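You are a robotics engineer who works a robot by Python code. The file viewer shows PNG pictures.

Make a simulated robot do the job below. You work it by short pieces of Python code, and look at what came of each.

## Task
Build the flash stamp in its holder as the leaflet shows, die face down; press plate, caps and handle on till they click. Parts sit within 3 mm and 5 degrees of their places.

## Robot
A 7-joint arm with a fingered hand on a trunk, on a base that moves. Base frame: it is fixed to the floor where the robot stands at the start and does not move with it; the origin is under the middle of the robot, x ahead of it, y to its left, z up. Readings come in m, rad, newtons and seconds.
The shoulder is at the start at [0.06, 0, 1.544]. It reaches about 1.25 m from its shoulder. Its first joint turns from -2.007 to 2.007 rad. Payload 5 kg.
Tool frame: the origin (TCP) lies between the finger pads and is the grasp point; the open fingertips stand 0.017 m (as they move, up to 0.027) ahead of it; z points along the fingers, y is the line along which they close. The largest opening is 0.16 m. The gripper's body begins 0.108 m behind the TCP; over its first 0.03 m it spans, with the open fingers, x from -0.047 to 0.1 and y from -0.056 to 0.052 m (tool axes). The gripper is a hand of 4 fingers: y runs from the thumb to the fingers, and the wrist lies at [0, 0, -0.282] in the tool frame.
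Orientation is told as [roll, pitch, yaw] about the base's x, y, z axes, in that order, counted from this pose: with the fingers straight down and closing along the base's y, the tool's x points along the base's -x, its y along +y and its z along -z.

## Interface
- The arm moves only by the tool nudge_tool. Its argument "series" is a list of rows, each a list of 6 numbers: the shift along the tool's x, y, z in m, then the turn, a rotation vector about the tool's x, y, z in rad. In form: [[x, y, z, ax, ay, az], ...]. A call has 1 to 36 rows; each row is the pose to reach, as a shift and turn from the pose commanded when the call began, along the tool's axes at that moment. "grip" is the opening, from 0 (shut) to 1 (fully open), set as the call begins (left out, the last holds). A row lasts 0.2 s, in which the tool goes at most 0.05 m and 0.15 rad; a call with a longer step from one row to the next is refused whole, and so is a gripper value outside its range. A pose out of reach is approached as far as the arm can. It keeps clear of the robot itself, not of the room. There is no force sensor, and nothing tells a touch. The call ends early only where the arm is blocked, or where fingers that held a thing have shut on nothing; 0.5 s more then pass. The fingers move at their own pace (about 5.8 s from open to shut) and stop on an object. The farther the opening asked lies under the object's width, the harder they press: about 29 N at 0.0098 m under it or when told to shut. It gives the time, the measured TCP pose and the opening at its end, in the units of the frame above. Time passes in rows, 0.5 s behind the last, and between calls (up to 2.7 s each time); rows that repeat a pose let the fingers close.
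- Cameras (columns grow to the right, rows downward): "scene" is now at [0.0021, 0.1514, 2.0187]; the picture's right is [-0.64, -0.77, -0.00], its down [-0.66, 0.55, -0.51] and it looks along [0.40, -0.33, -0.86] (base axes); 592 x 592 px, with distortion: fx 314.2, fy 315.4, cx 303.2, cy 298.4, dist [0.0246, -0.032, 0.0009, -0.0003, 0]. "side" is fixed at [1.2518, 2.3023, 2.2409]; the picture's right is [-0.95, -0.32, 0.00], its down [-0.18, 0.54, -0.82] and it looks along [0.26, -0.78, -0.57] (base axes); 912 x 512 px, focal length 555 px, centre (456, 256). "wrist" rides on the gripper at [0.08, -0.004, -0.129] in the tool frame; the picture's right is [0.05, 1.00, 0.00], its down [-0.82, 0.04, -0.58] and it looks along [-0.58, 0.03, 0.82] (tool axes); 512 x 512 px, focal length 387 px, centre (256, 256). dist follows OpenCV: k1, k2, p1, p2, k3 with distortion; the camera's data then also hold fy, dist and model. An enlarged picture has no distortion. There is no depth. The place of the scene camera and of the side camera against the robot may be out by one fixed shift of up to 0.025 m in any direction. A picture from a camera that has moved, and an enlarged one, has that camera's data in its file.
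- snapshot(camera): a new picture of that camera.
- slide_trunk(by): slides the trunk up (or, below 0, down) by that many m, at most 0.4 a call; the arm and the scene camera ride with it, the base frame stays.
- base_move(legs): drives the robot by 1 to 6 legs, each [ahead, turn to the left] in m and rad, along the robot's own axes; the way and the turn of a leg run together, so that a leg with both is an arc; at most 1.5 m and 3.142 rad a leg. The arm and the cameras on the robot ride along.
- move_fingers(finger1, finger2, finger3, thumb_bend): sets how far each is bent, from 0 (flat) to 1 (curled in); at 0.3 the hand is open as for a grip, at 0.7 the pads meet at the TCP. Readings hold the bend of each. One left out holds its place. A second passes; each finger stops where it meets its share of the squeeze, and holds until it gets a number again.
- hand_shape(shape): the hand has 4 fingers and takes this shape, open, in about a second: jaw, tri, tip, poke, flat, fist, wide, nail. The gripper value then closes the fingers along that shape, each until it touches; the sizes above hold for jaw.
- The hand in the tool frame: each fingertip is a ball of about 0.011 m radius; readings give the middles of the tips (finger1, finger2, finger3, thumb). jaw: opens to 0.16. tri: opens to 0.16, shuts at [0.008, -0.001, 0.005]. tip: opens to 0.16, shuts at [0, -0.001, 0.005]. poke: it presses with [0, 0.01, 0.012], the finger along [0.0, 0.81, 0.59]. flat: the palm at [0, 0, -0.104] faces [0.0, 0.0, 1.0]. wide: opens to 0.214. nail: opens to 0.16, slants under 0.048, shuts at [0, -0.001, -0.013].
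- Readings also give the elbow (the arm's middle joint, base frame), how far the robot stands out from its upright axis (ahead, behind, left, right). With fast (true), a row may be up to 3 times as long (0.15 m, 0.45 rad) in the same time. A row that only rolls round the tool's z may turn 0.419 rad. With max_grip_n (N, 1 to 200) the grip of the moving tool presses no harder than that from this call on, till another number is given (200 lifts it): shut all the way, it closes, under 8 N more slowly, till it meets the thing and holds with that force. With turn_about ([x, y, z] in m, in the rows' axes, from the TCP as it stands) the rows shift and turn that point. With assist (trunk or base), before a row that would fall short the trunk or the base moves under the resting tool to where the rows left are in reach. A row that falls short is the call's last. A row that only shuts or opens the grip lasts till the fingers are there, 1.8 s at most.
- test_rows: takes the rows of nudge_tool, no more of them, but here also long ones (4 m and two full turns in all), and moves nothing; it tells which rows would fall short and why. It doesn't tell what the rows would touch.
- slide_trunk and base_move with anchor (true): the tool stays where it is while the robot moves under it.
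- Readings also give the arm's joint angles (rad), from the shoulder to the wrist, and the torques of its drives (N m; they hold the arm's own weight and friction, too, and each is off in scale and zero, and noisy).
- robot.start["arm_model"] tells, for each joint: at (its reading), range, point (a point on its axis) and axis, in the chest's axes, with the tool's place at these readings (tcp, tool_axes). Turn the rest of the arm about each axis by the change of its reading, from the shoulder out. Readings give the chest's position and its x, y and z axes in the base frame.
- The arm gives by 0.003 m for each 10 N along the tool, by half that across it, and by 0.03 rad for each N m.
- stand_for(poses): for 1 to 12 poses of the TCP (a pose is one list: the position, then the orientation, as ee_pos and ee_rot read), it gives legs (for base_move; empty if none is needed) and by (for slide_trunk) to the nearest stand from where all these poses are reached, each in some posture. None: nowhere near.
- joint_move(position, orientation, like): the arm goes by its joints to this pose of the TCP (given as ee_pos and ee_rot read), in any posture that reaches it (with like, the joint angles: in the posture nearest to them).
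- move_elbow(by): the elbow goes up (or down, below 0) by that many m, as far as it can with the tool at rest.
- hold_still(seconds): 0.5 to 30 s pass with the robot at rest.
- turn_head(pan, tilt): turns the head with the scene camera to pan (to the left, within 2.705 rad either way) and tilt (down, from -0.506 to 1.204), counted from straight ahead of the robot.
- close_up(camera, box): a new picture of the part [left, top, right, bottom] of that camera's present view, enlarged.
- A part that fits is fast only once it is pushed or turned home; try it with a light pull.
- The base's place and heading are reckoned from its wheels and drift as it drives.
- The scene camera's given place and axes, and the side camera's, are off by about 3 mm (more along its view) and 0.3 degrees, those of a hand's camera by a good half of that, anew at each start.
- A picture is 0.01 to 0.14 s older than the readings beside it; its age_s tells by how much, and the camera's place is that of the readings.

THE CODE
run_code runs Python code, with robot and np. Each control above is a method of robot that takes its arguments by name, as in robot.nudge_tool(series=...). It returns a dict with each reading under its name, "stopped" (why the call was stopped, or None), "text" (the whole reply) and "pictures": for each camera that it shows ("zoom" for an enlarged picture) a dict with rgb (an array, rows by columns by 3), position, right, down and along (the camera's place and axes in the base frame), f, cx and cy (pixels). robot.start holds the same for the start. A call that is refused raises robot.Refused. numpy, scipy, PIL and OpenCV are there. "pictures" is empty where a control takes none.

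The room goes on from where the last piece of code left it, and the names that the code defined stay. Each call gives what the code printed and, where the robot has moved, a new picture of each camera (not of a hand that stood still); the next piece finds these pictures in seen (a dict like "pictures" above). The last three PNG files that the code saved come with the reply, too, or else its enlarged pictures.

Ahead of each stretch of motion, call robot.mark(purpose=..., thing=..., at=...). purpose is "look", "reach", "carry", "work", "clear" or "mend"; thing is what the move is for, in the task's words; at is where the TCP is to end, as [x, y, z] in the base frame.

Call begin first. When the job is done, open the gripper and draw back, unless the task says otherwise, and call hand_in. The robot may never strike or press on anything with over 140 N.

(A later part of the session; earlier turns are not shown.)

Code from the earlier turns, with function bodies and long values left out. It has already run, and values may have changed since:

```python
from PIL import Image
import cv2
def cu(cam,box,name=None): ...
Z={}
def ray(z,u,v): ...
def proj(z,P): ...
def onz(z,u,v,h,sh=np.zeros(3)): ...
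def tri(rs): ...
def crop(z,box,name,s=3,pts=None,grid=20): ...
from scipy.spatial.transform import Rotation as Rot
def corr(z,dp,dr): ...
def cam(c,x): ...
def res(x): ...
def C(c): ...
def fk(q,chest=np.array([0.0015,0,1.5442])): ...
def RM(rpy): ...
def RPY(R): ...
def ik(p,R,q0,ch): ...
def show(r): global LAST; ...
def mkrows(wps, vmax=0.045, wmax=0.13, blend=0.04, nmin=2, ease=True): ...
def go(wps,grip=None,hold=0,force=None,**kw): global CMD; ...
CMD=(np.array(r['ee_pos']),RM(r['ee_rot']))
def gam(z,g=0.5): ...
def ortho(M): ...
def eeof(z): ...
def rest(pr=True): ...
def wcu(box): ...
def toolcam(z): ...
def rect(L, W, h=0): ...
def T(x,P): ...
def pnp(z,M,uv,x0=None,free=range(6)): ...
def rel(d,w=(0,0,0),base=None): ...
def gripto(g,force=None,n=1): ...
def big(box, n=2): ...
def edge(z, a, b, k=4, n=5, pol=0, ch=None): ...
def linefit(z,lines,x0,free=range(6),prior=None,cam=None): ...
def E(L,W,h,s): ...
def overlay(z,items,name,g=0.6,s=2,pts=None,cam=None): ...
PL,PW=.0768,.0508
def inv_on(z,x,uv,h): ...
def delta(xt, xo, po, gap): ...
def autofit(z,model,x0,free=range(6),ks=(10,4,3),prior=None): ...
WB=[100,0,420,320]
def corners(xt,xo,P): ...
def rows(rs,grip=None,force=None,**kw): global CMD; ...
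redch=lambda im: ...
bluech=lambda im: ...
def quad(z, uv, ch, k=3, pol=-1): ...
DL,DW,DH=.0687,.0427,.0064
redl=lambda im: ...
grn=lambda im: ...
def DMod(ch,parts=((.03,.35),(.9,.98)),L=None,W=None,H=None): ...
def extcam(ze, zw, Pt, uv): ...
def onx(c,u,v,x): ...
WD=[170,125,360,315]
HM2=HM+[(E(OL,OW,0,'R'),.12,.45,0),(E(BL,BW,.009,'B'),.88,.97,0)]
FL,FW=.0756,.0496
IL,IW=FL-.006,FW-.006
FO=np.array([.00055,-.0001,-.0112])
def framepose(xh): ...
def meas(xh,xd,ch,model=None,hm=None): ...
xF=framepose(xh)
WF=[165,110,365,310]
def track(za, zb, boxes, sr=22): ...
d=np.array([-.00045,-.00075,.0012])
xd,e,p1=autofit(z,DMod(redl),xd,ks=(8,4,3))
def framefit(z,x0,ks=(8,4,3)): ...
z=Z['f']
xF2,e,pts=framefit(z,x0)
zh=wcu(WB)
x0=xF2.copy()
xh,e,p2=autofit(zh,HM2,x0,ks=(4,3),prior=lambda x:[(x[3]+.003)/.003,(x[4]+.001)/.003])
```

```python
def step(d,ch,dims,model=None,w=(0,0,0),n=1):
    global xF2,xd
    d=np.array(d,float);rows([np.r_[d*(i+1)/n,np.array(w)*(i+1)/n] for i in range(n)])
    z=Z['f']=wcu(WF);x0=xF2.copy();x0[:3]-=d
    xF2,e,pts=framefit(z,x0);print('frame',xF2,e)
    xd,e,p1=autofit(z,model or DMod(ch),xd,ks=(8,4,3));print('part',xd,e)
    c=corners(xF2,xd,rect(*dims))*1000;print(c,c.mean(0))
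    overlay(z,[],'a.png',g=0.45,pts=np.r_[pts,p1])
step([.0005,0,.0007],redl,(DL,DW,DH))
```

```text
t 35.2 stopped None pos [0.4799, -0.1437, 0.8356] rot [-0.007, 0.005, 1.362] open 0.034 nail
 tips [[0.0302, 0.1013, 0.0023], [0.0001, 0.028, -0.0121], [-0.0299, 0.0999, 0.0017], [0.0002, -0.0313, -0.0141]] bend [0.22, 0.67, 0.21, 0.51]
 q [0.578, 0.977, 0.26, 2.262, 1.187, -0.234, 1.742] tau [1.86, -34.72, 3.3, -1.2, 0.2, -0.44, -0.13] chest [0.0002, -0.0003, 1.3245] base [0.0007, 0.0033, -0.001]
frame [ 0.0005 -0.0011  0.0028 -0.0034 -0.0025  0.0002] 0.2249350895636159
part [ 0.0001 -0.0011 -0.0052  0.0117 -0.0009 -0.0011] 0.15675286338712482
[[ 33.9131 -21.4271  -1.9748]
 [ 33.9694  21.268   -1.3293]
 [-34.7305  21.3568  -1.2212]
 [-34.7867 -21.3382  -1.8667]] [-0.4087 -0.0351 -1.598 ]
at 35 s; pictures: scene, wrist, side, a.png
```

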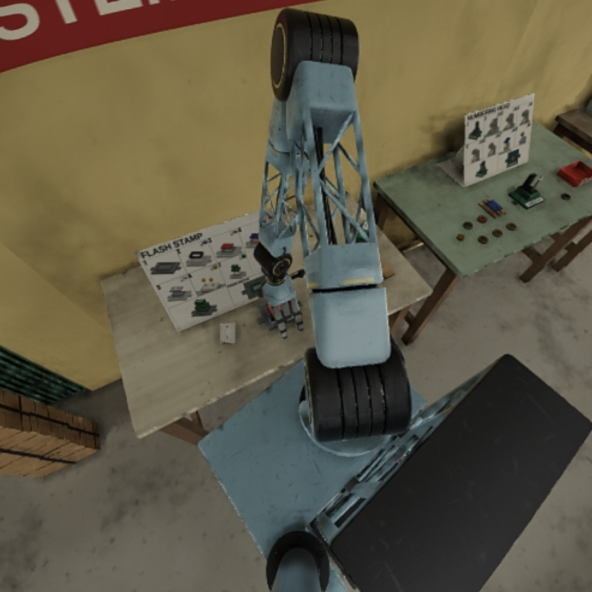

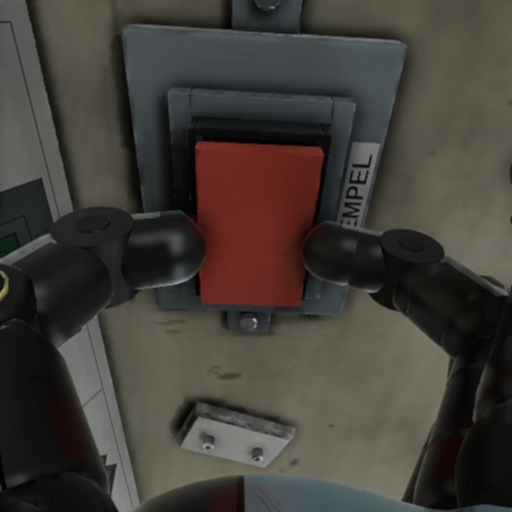

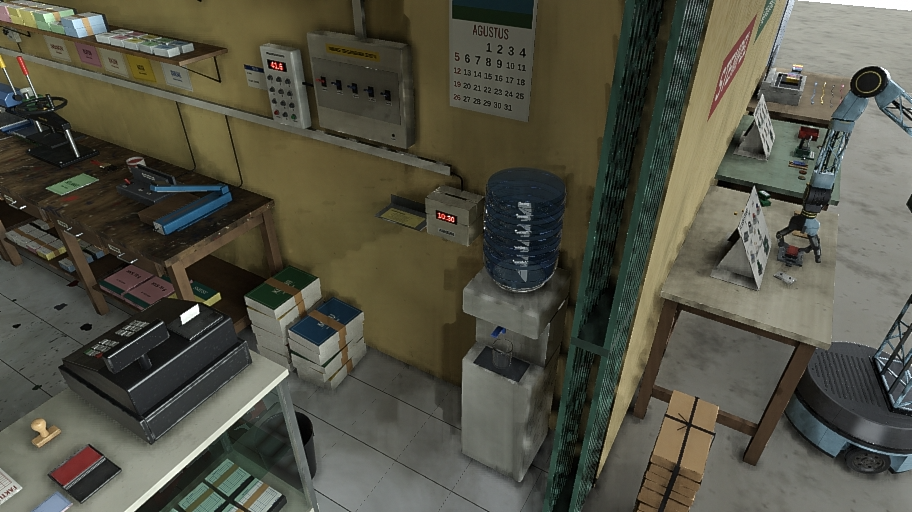

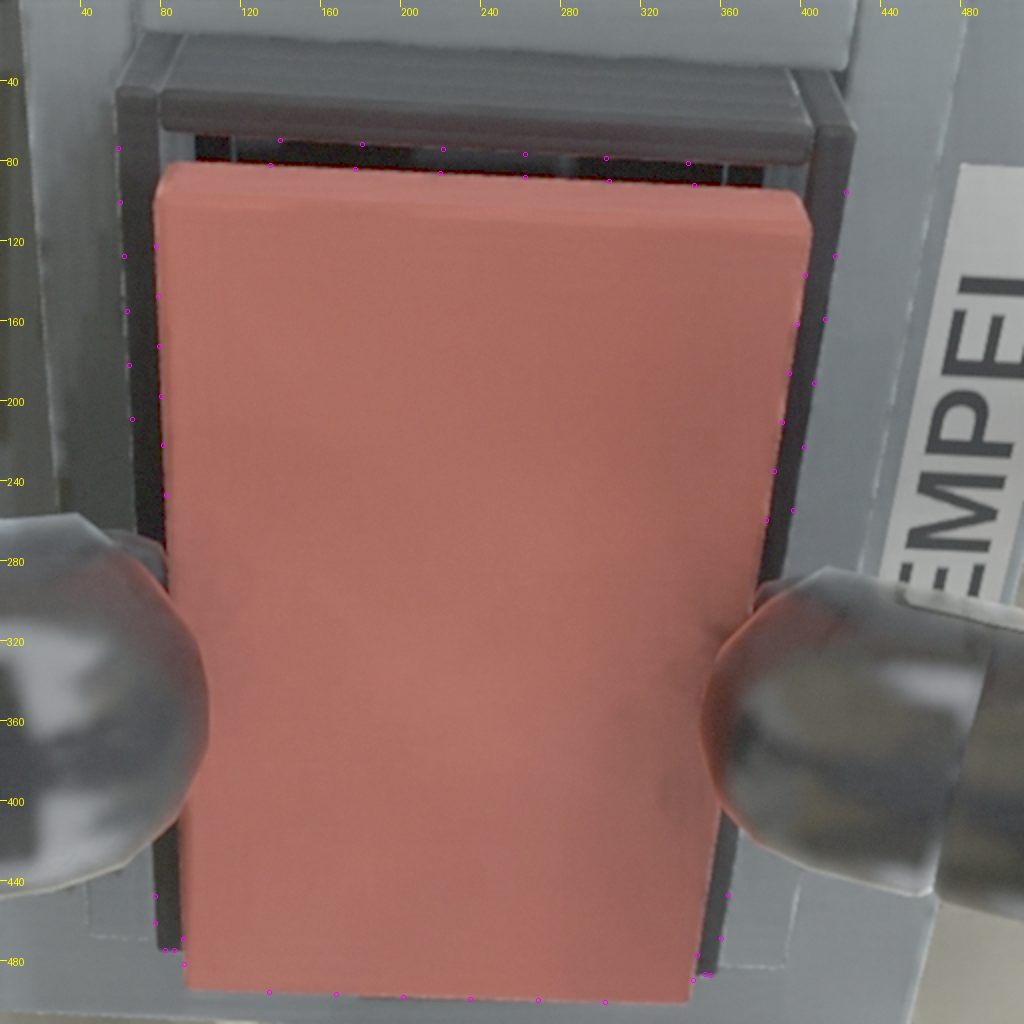

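```python
xF2[:3]-=[.0005,0,.0007]
step([.0001,0,.0024],redl,(DL,DW,DH),n=2)
z=cu('side',[778,238,818,260]);Image.fromarray(gam(z,0.6)['rgb']).save('c.png')
```

```text
t 36.1 stopped None pos [0.4787, -0.1442, 0.8328] rot [-0.007, 0.005, 1.362] open 0.034 nail
 tips [[0.0302, 0.1013, 0.0023], [0.0001, 0.028, -0.0121], [-0.0299, 0.0999, 0.0017], [0.0002, -0.0313, -0.0141]] bend [0.22, 0.67, 0.21, 0.51]
 q [0.586, 0.984, 0.267, 2.262, 1.175, -0.243, 1.749] tau [2.25, -34.61, 3.54, -1.32, 0.26, -0.39, -0.14] chest [0.0001, -0.0003, 1.3244] base [0.0007, 0.0033, -0.001]
frame [ 0.     -0.0017  0.0006 -0.0033 -0.0026  0.0004] 0.24915998518730084
part [ 0.     -0.0011 -0.0051  0.012  -0.0021 -0.0009] 0.18481065212166867
[[ 34.2957 -20.8803   0.3715]
 [ 34.355   21.8147   1.0245]
 [-34.3449  21.9097   1.0591]
 [-34.4043 -20.7853   0.4061]] [-0.0246  0.5147  0.7153]
at 36 s; pictures: scene, wrist, side, a.png, c.png
```

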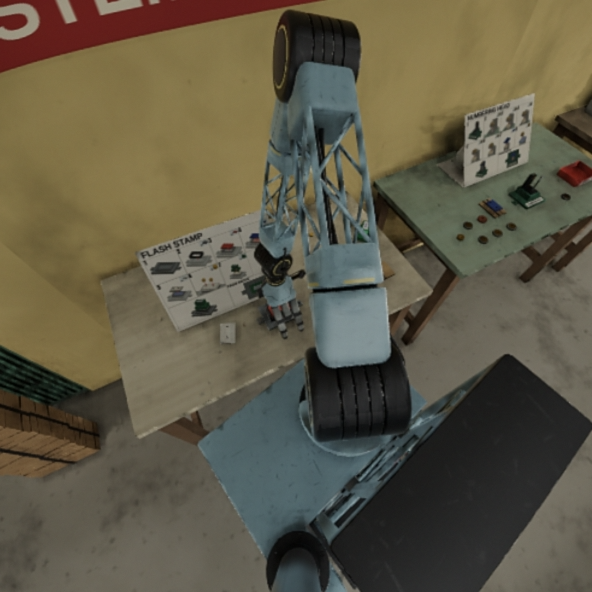

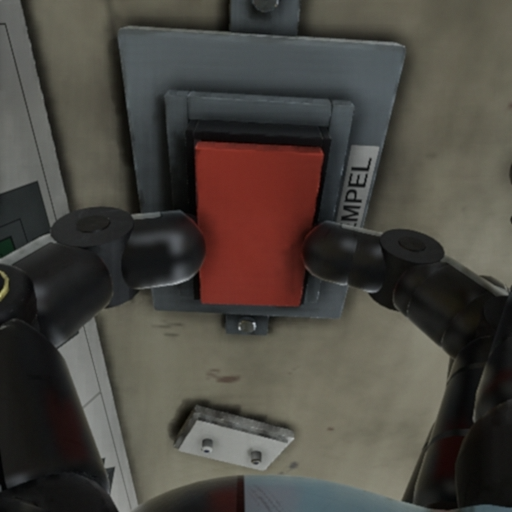

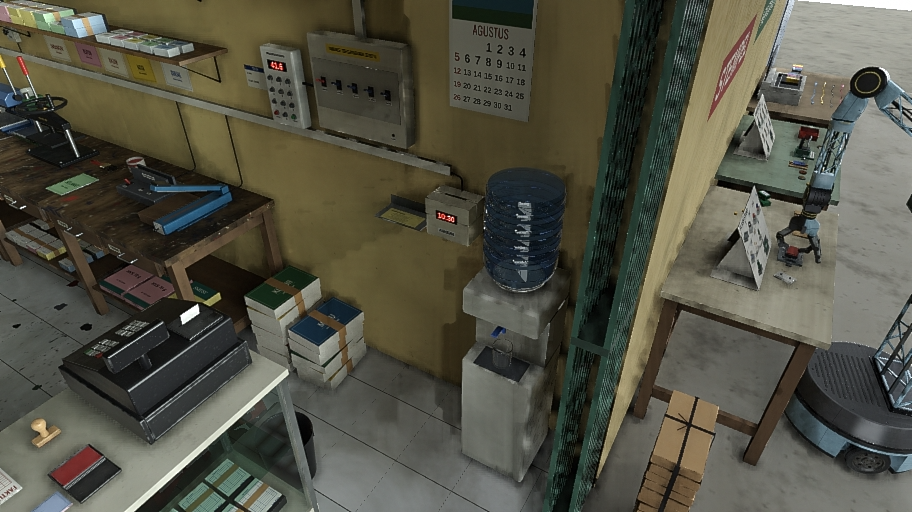

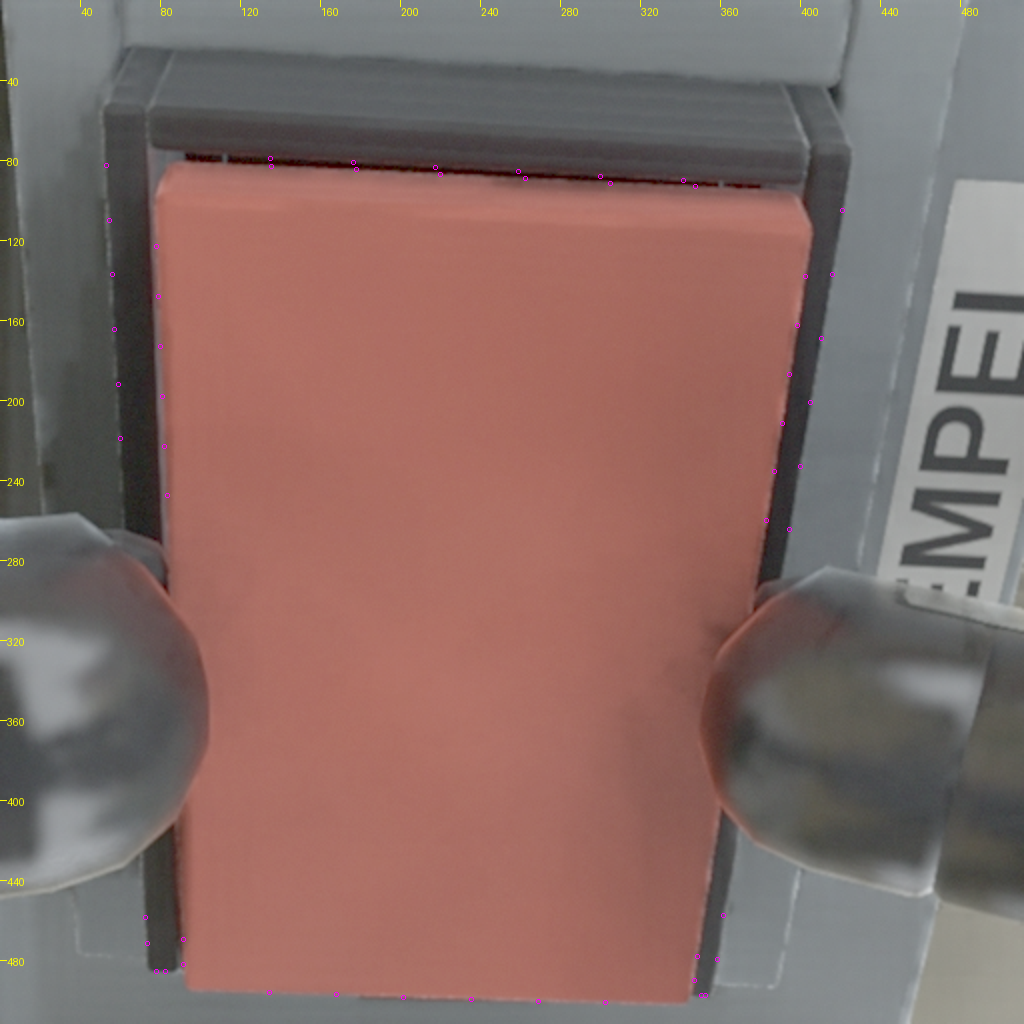

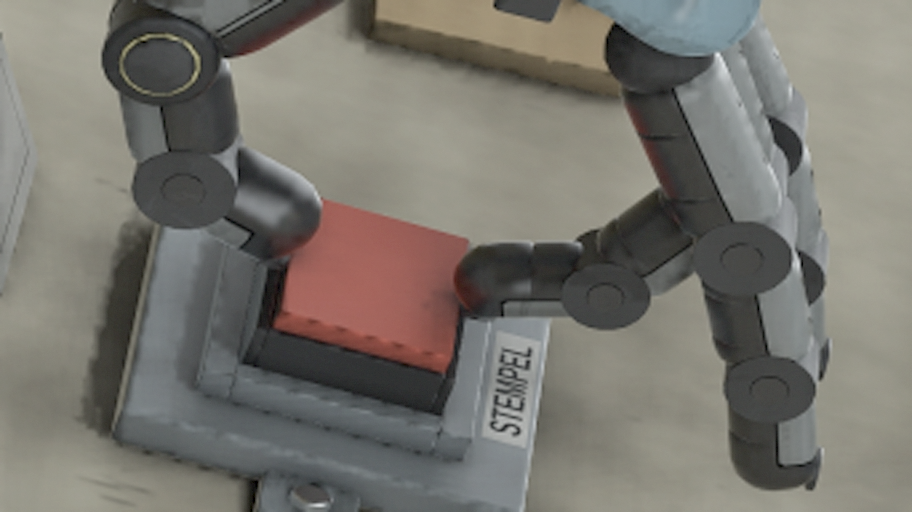

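```python
step([0,-.00045,.0014],redl,(DL,DW,DH),n=1)
z=cu('side',[778,238,818,260]);Image.fromarray(gam(z,0.6)['rgb']).save('c.png')
```

```text
t 36.5 stopped None pos [0.48, -0.1456, 0.8309] rot [-0.007, 0.005, 1.362] open 0.034 nail
 tips [[0.0302, 0.1013, 0.0023], [0.0001, 0.028, -0.0121], [-0.0299, 0.0999, 0.0017], [0.0002, -0.0313, -0.0141]] bend [0.22, 0.67, 0.21, 0.51]
 q [0.585, 0.986, 0.265, 2.258, 1.176, -0.241, 1.747] tau [0.9, -34.3, 3.49, 0.03, 0.26, -0.42, -0.11] chest [0.0002, -0.0005, 1.3244] base [0.0007, 0.0033, -0.001]
frame [-0.0001 -0.0008 -0.001  -0.0031 -0.0093  0.0018] 0.8551916133418551
part [-0.0004 -0.0011 -0.0051  0.003   0.0111 -0.0012] 0.37508808738809474
[[ 34.0178 -21.8163   1.4307]
 [ 34.1474  20.8827   1.6917]
 [-34.538   21.0826   3.095 ]
 [-34.6676 -21.6165   2.834 ]] [-0.2601 -0.3669  2.2629]
at 37 s; pictures: scene, wrist, side, a.png, c.png
```

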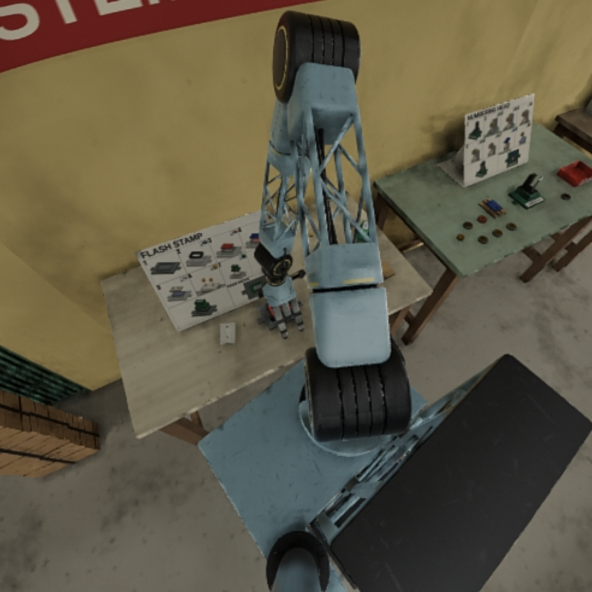

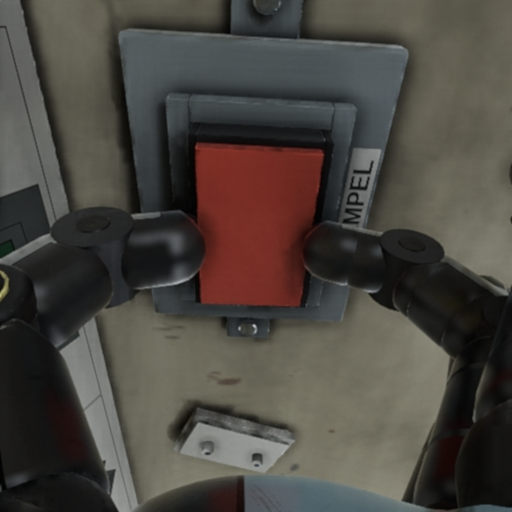

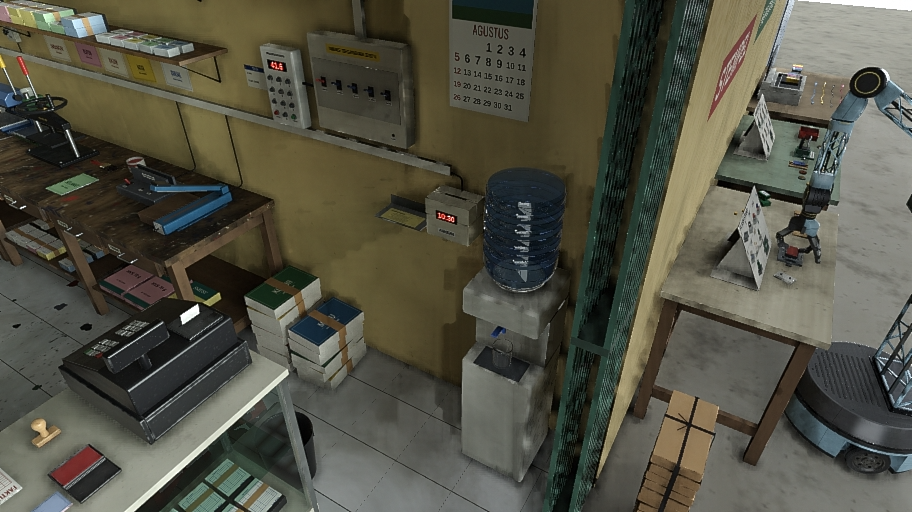

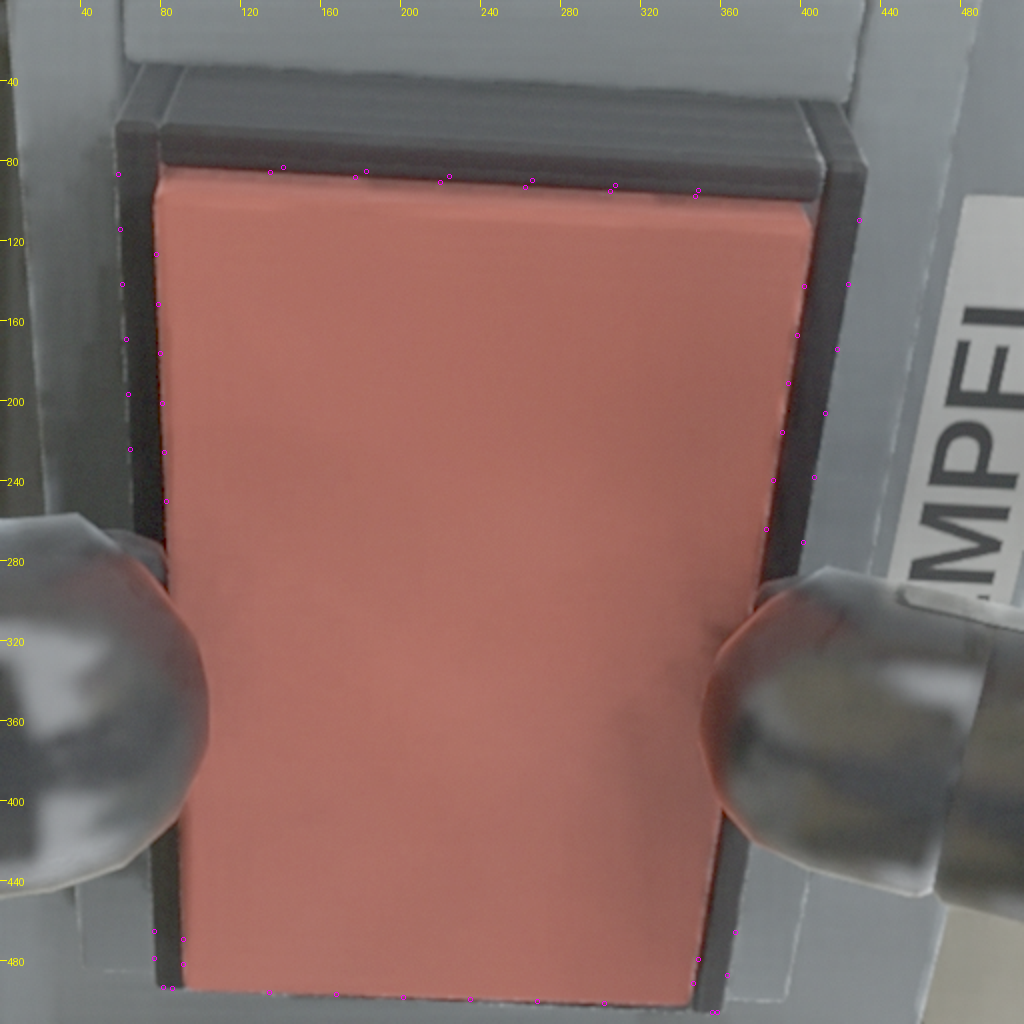

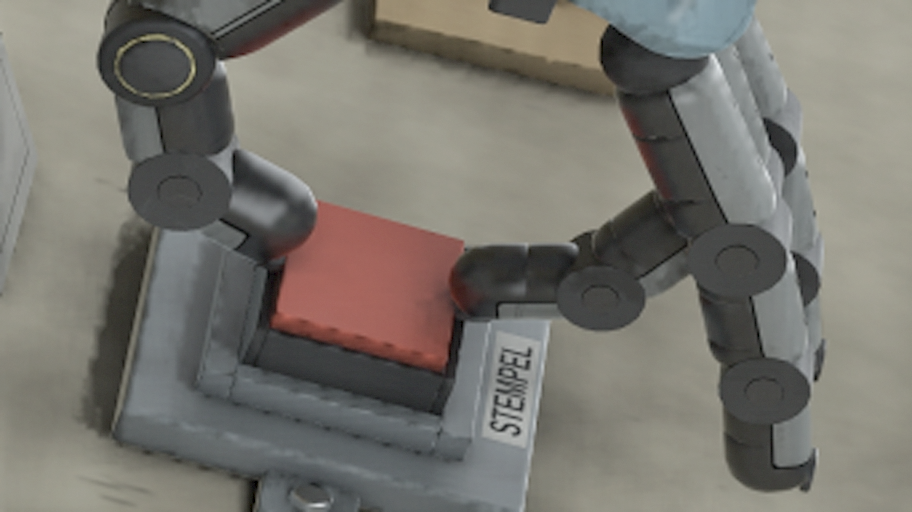

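```python
robot.mark(purpose='clear',thing='die',at=CMD[0].tolist())
CH_die=CMD
gripto(0.245)
z=Z['w20']=wcu(WF);overlay(z,[],'a.png',g=0.5)
z=cu('side',[778,238,818,260]);Image.fromarray(gam(z,0.6)['rgb']).save('c.png')
```

```text
t 37.8 stopped None pos [0.4801, -0.1455, 0.8311] rot [-0.007, 0.005, 1.362] open 0.0382 nail
 tips [[0.0307, 0.1181, -0.0088], [-0.0004, 0.0299, -0.0108], [-0.0302, 0.1197, -0.0094], [-0.0004, -0.0331, -0.0141]] bend [0.06, 0.65, 0.05, 0.5]
 q [0.585, 0.986, 0.265, 2.258, 1.176, -0.241, 1.747] tau [2.99, -33.79, 4.44, -0.89, 0.15, -0.6, -0.21] chest [0.0001, -0.0004, 1.3245] base [0.0007, 0.0033, -0.001]
at 38 s; pictures: scene, wrist, side, a.png, c.png
```

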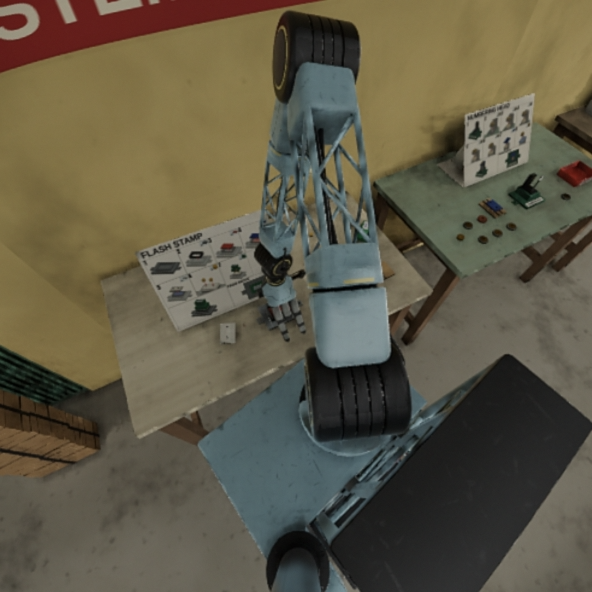

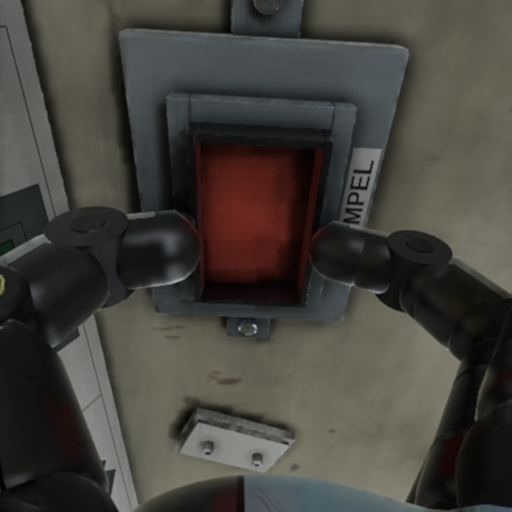

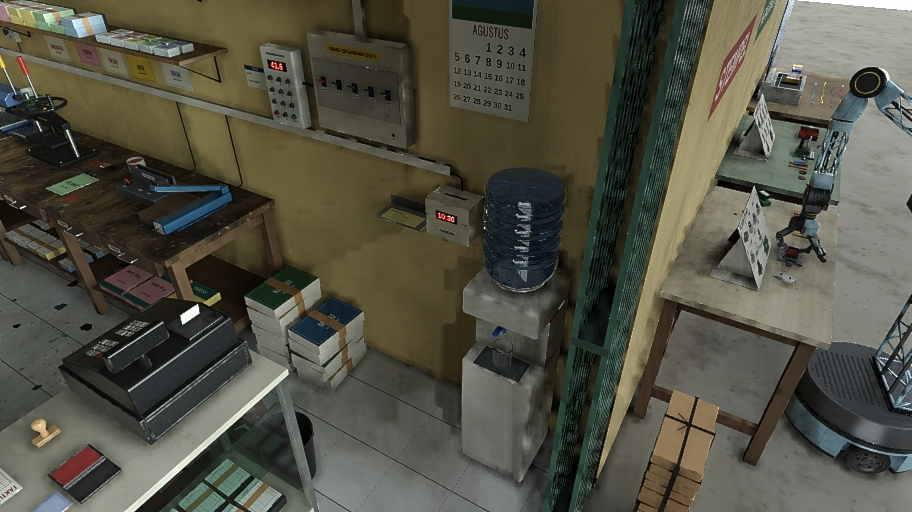

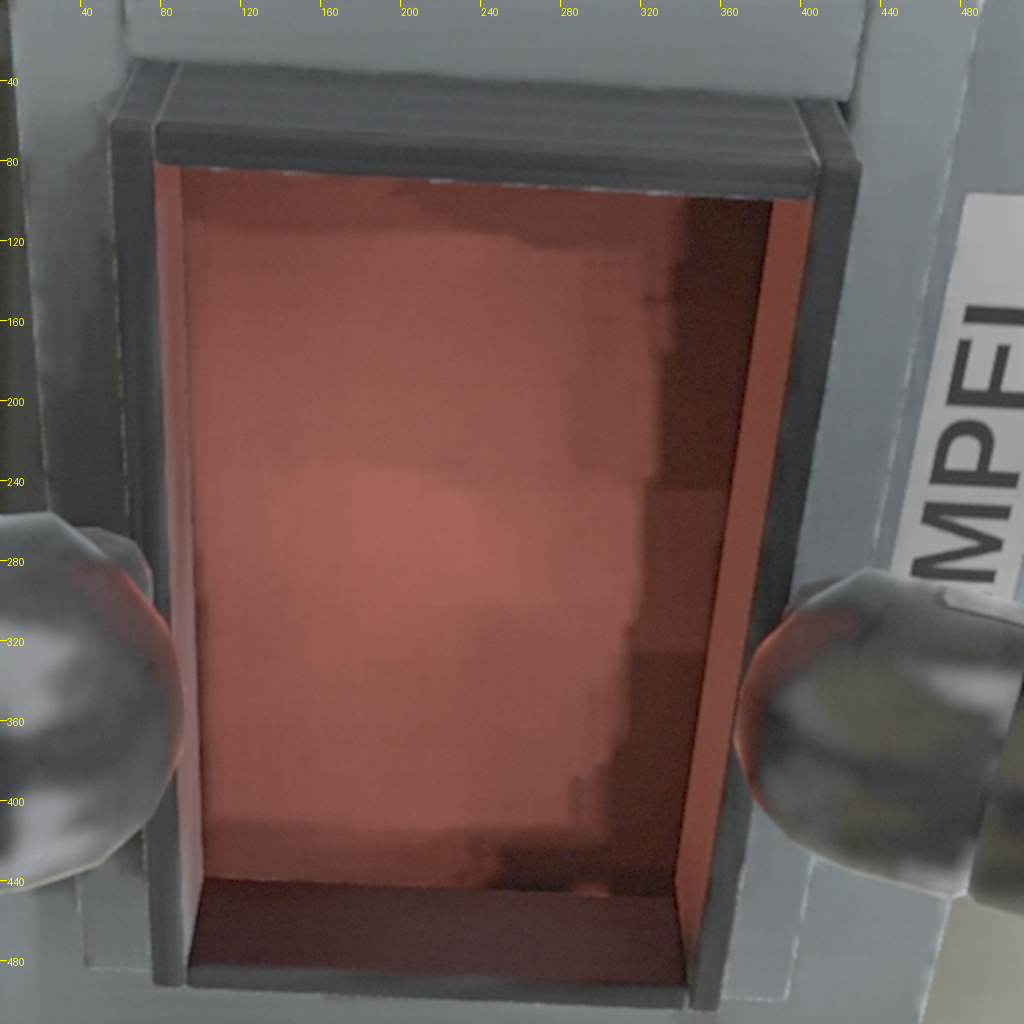

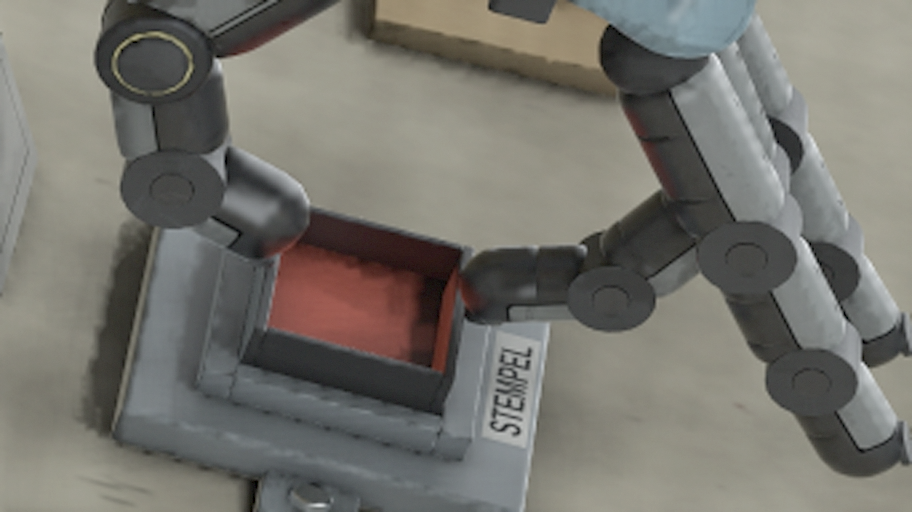

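```python
z=Z['w20']
xF,e=pnp(z,rect(FL,FW),[(55.5,60),(431,80),(359.5,505.5),(77,493)]);print(xF,e)
def depth_at(c,x,uv,axis,val):
    Rm=Rot.from_rotvec(x[3:6]).as_matrix();out=[]
    for u,v in uv:
        o,d=ray(c,u,v);o=Rm.T@(o-x[:3]);d=Rm.T@d;out.append(o+d*(val-o[axis])/d[axis])
    return np.array(out)
print(depth_at(toolcam(z),xF,[(102,438.5),(337,448)],0,-.0346))
print(depth_at(toolcam(z),xF,[(386.5,100),(338,440)],1,.0216),depth_at(toolcam(z),xF,[(90.5,84),(101.5,436)],1,-.0216))
RP=RM([0,0,1.545])@Rot.from_rotvec([0,.112,0]).as_matrix()
PP=np.array([0.3833,-0.482,0.8214]);p=CMD[0]
robot.mark(purpose='reach',thing='ink pad',at=(PP+RP[:,2]*.0054).tolist())
go([([p[0],p[1],0.868],CMD[1]),(PP-RP[:,2]*.048+[0,.01,0],RP),(PP-RP[:,2]*.014,RP)],blend=0.03,grip=0.265)
rest()
bluel=lambda im:(im[...,2]-im[...,0])/10
z=Z['w21']=wcu([160,90,370,300])
xp,e,pts=autofit(z,DMod(bluel),[0,0,.013,0,0,0],ks=(25,8,3));print(xp,e)
overlay(z,[(T(xp,rect(DL,DW)),'lime')],'a.png',g=0.6,pts=pts)
z=cu('side',[782,205,822,227]);Image.fromarray(gam(z,0.6)['rgb']).save('b.png')
```

```text
[-0.0007 -0.0011 -0.     -0.0069 -0.009  -0.0013] 0.11276606275689642
[[-0.0346 -0.0217  0.0115]
 [-0.0346  0.0214  0.0118]]
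[[ 0.0302  0.0216  0.0135]
 [-0.0338  0.0216  0.0132]] [[ 0.0315 -0.0216  0.0097]
 [-0.0331 -0.0216  0.0103]]
t 40.5 stopped None pos [0.3835, -0.481, 0.8343] rot [-0.002, 0.113, 1.55] open 0.0409 nail
 tips [[0.0303, 0.1247, -0.0151], [0.0, 0.0321, -0.0113], [-0.0306, 0.1235, -0.0128], [-0.0006, -0.0342, -0.0146]] bend [0.01, 0.64, 0.02, 0.5]
 q [0.766, 1.004, -0.209, 1.998, 1.028, 0.119, 1.271] tau [1.91, -38.74, -2.86, -4.87, 0.24, -0.74, -0.08] chest [0.0001, -0.0006, 1.3245] base [0.0007, 0.0033, -0.001]
 rows 11 err [ 0.0002 -0.0006 -0.001 ] [-0.001  -0.002   0.0052]
rest [ 0.3839 -0.4827  0.8335] [-0.0032  0.1122  1.5475] vs cmd [ 0.0006 -0.0023 -0.0018] [-0.0003 -0.0032  0.0029]
[-0.0012 -0.0005  0.0139 -0.0192  0.0026  0.0015] 0.22040688192313246
at 41 s; pictures: scene, wrist, side, a.png, b.png
```

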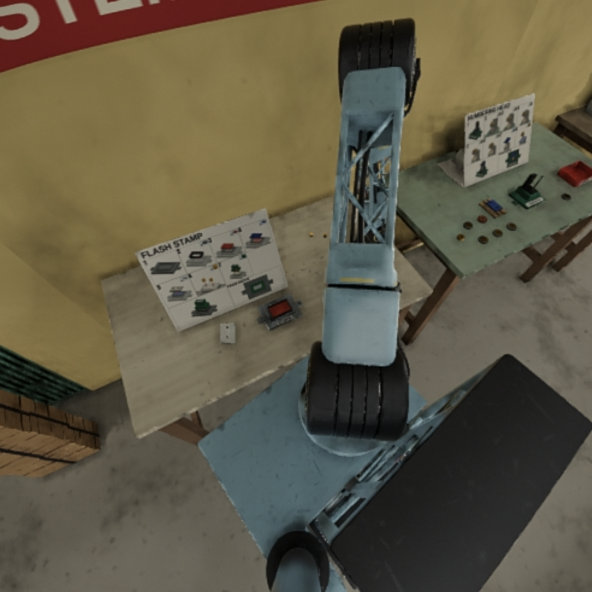

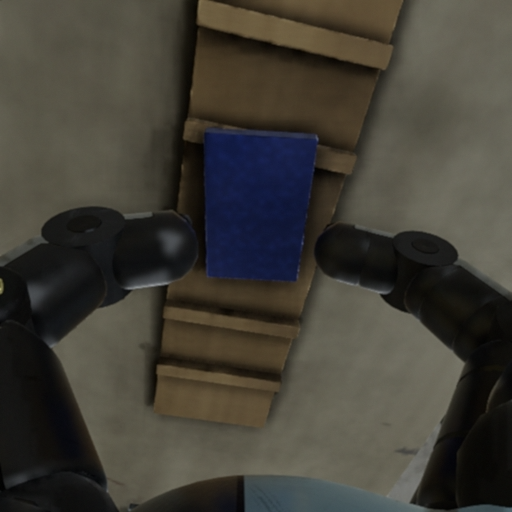

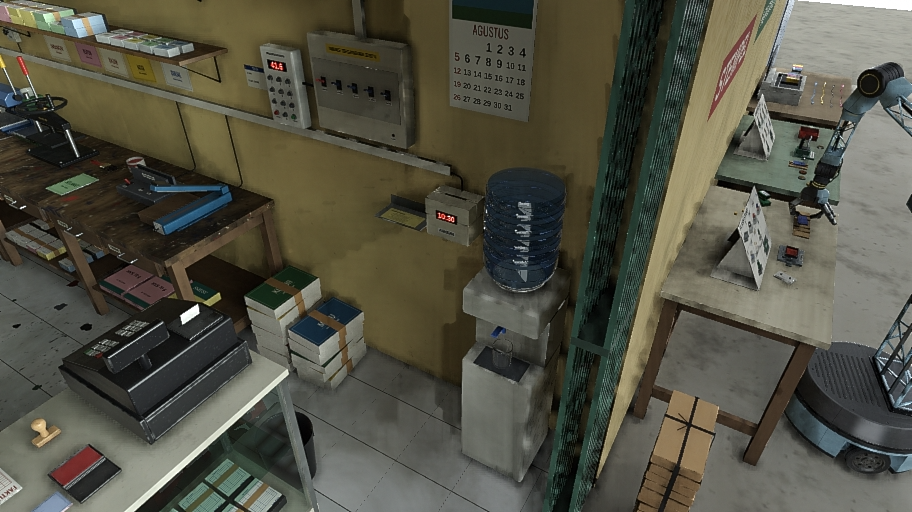

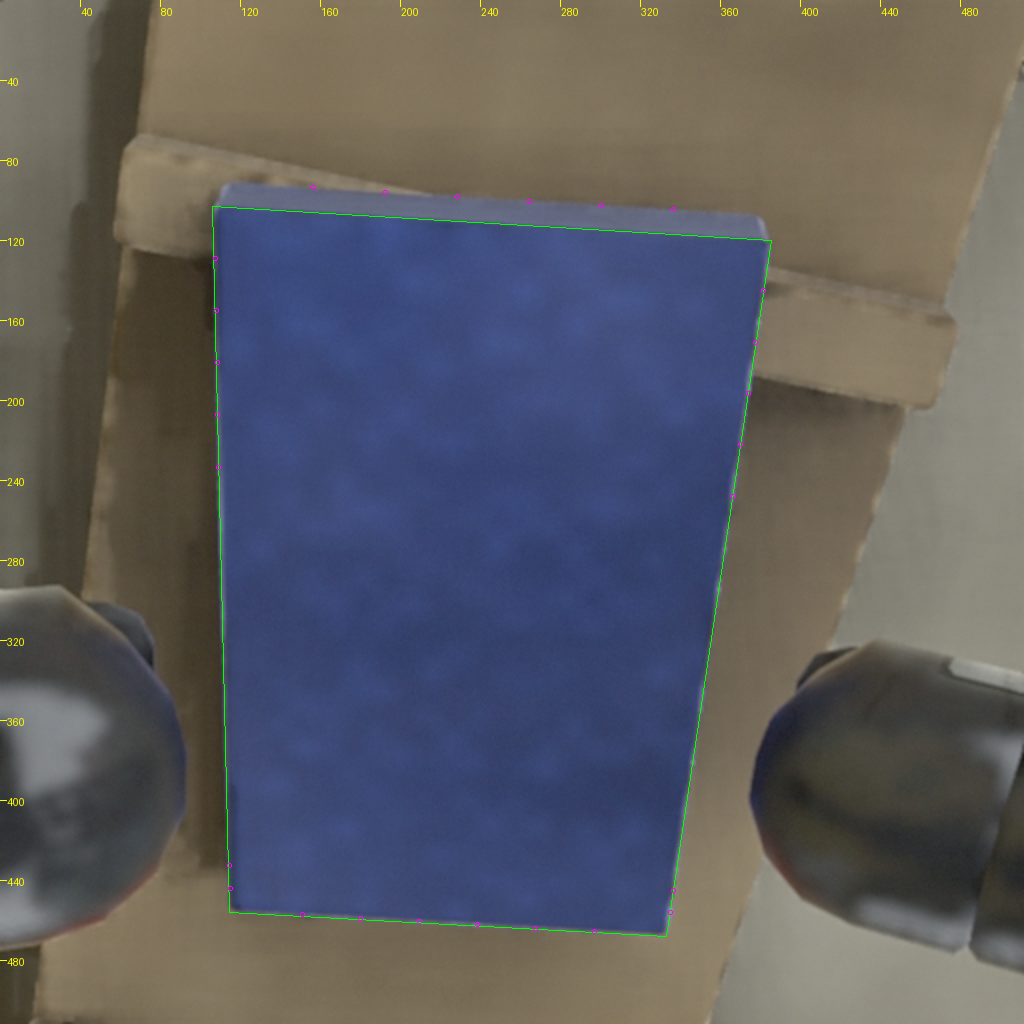

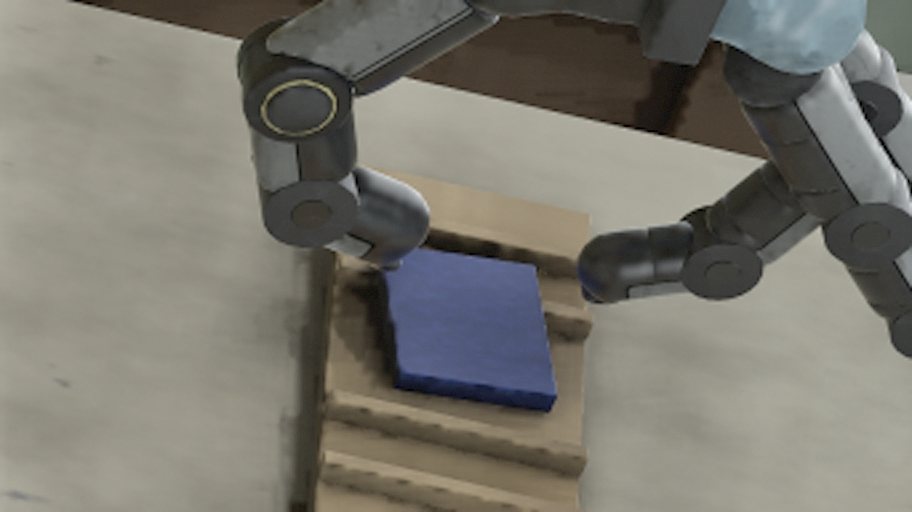

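```python
d=np.array([-.0012,.0004,.019])
go([rel(d,[-.018,.002,.001])],vmax=0.01)
z=Z['w22']=wcu(WD);x0=np.r_[xp[:3]-d,0,0,0]
xp,e,pts=autofit(z,DMod(bluel),x0,ks=(14,4,3));print(xp,e)
overlay(z,[(T(xp,rect(DL,DW)),'lime')],'a.png',g=0.6,pts=pts)
```

```text
t 41.8 stopped None pos [0.3834, -0.4799, 0.8163] rot [0.022, 0.114, 1.545] open 0.0409 nail
 tips [[0.0303, 0.1247, -0.0151], [0.0, 0.0321, -0.0113], [-0.0306, 0.1235, -0.0128], [-0.0006, -0.0342, -0.0146]] bend [0.01, 0.64, 0.02, 0.5]
 q [0.742, 1.047, -0.227, 1.974, 1.037, 0.12, 1.29] tau [2.37, -39.62, -4.98, -3.4, 0.22, -0.35, 0.02] chest [0.0002, -0.0004, 1.3269] base [0.0007, 0.0033, -0.001]
 rows 4 err [0.0005 0.0015 0.    ] [0.0001 0.0041 0.0005]
[ 0.0015 -0.0008 -0.0045  0.0047 -0.0006 -0.0013] 0.25716049055986456
at 42 s; pictures: scene, wrist, side, a.png
```

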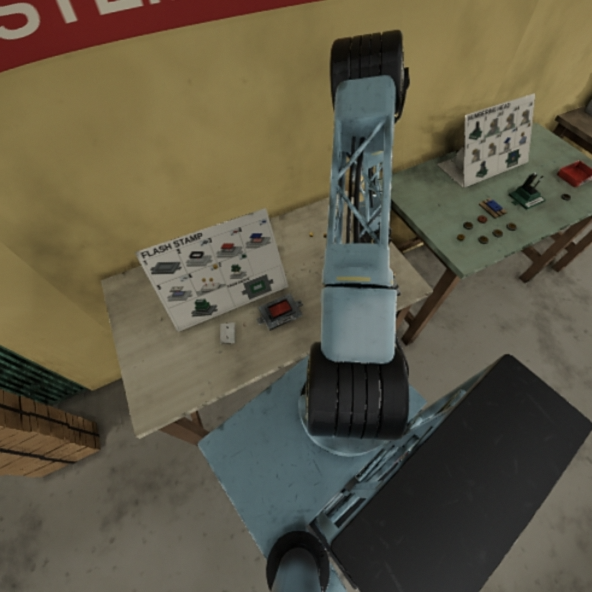

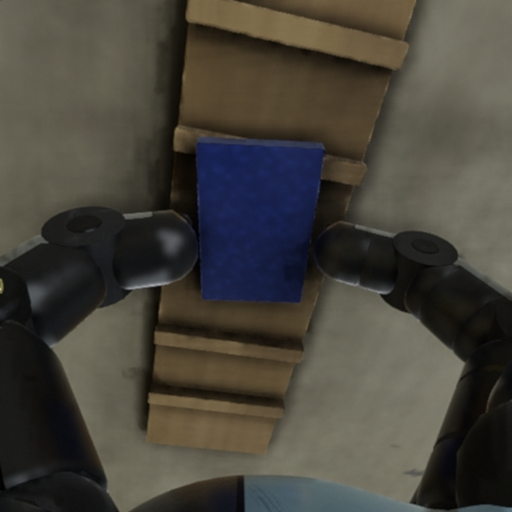

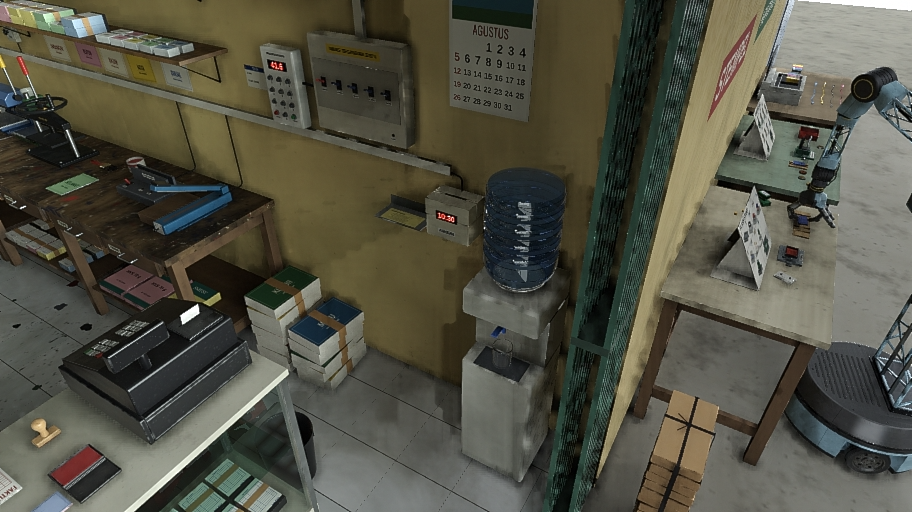

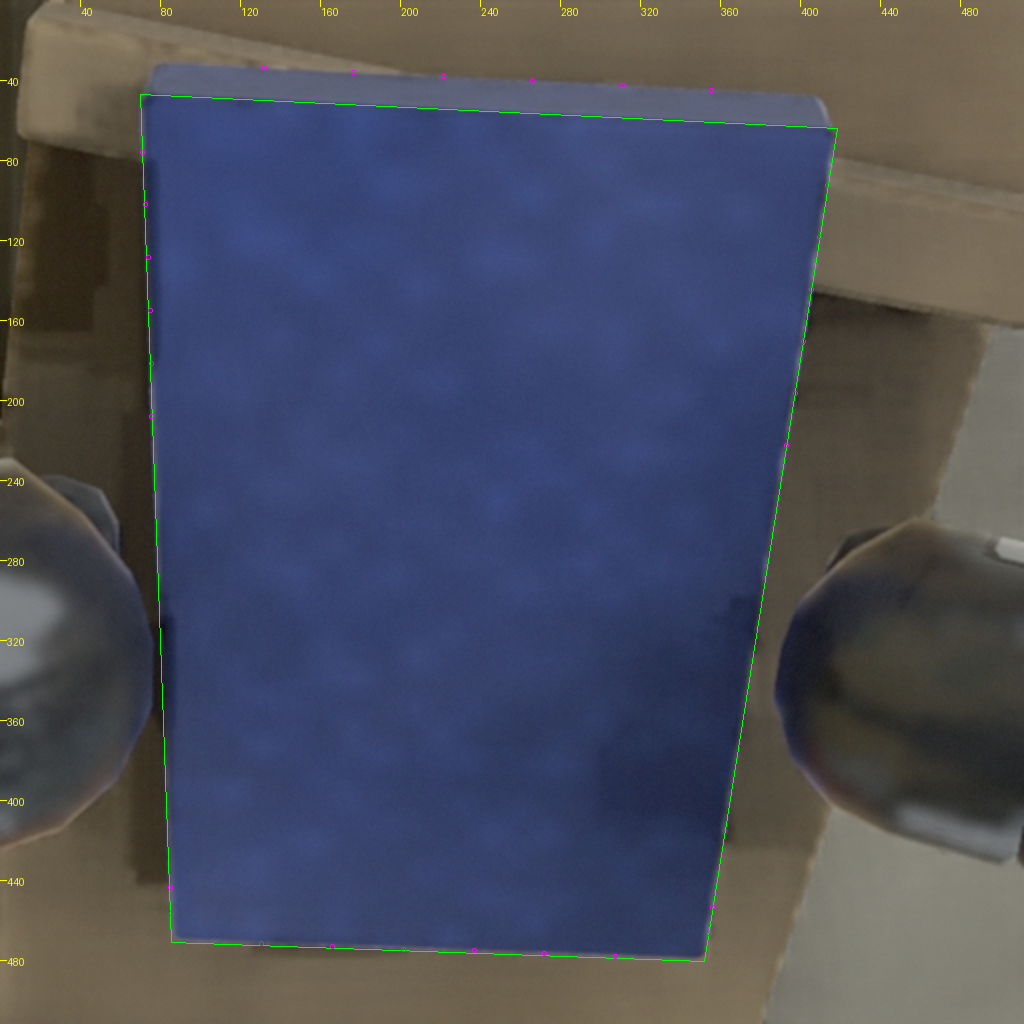

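```python
d=np.array([.0011,0,.0009]);rows([d])
z=wcu(WD);xp,e,pts=autofit(z,DMod(bluel),np.r_[xp[:3]-d,0,0,0],ks=(14,4,3));print(xp,e)
if -.0061<xp[2]<-.0048 and abs(xp[0])<.0015:
    gripto(0,force=5)
    z=wcu(WD);xp,e,pts=autofit(z,DMod(bluel),xp,ks=(14,4,3));print(xp,e)
overlay(z,[(T(xp,rect(DL,DW)),'lime')],'a.png',g=0.6,pts=pts)
```

```text
t 42.4 stopped None pos [0.3843, -0.4842, 0.8155] rot [0.016, 0.114, 1.542] open 0.0409 nail
 tips [[0.0303, 0.1247, -0.0151], [0.0, 0.0321, -0.0113], [-0.0306, 0.1235, -0.0128], [-0.0006, -0.0342, -0.0146]] bend [0.01, 0.64, 0.02, 0.5]
 q [0.742, 1.047, -0.229, 1.969, 1.037, 0.126, 1.29] tau [1.3, -38.63, -3.56, -3.87, 0.03, -0.65, -0.03] chest [0.0001, 0.0001, 1.3255] base [0.0007, 0.0033, -0.001]
[-0.0009 -0.0009 -0.0051  0.      0.0016 -0.0037] 0.239375052178127
t 43.5 stopped None pos [0.3841, -0.4841, 0.8157] rot [0.016, 0.114, 1.542] open 0.0343 nail
 tips [[0.0301, 0.117, -0.009], [-0.0003, 0.0265, -0.0112], [-0.0302, 0.114, -0.0067], [-0.0002, -0.0309, -0.0144]] bend [0.08, 0.66, 0.1, 0.51]
 q [0.742, 1.047, -0.229, 1.97, 1.037, 0.124, 1.29] tau [1.84, -38.37, -4.58, -4.03, 0.13, -0.53, -0.13] chest [-0.0, 0.0002, 1.3254] base [0.0007, 0.0033, -0.001]
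[-0.0008 -0.0008 -0.0049  0.0115  0.0088 -0.0011] 0.2656487725559817
at 44 s; pictures: scene, wrist, side, a.png
```

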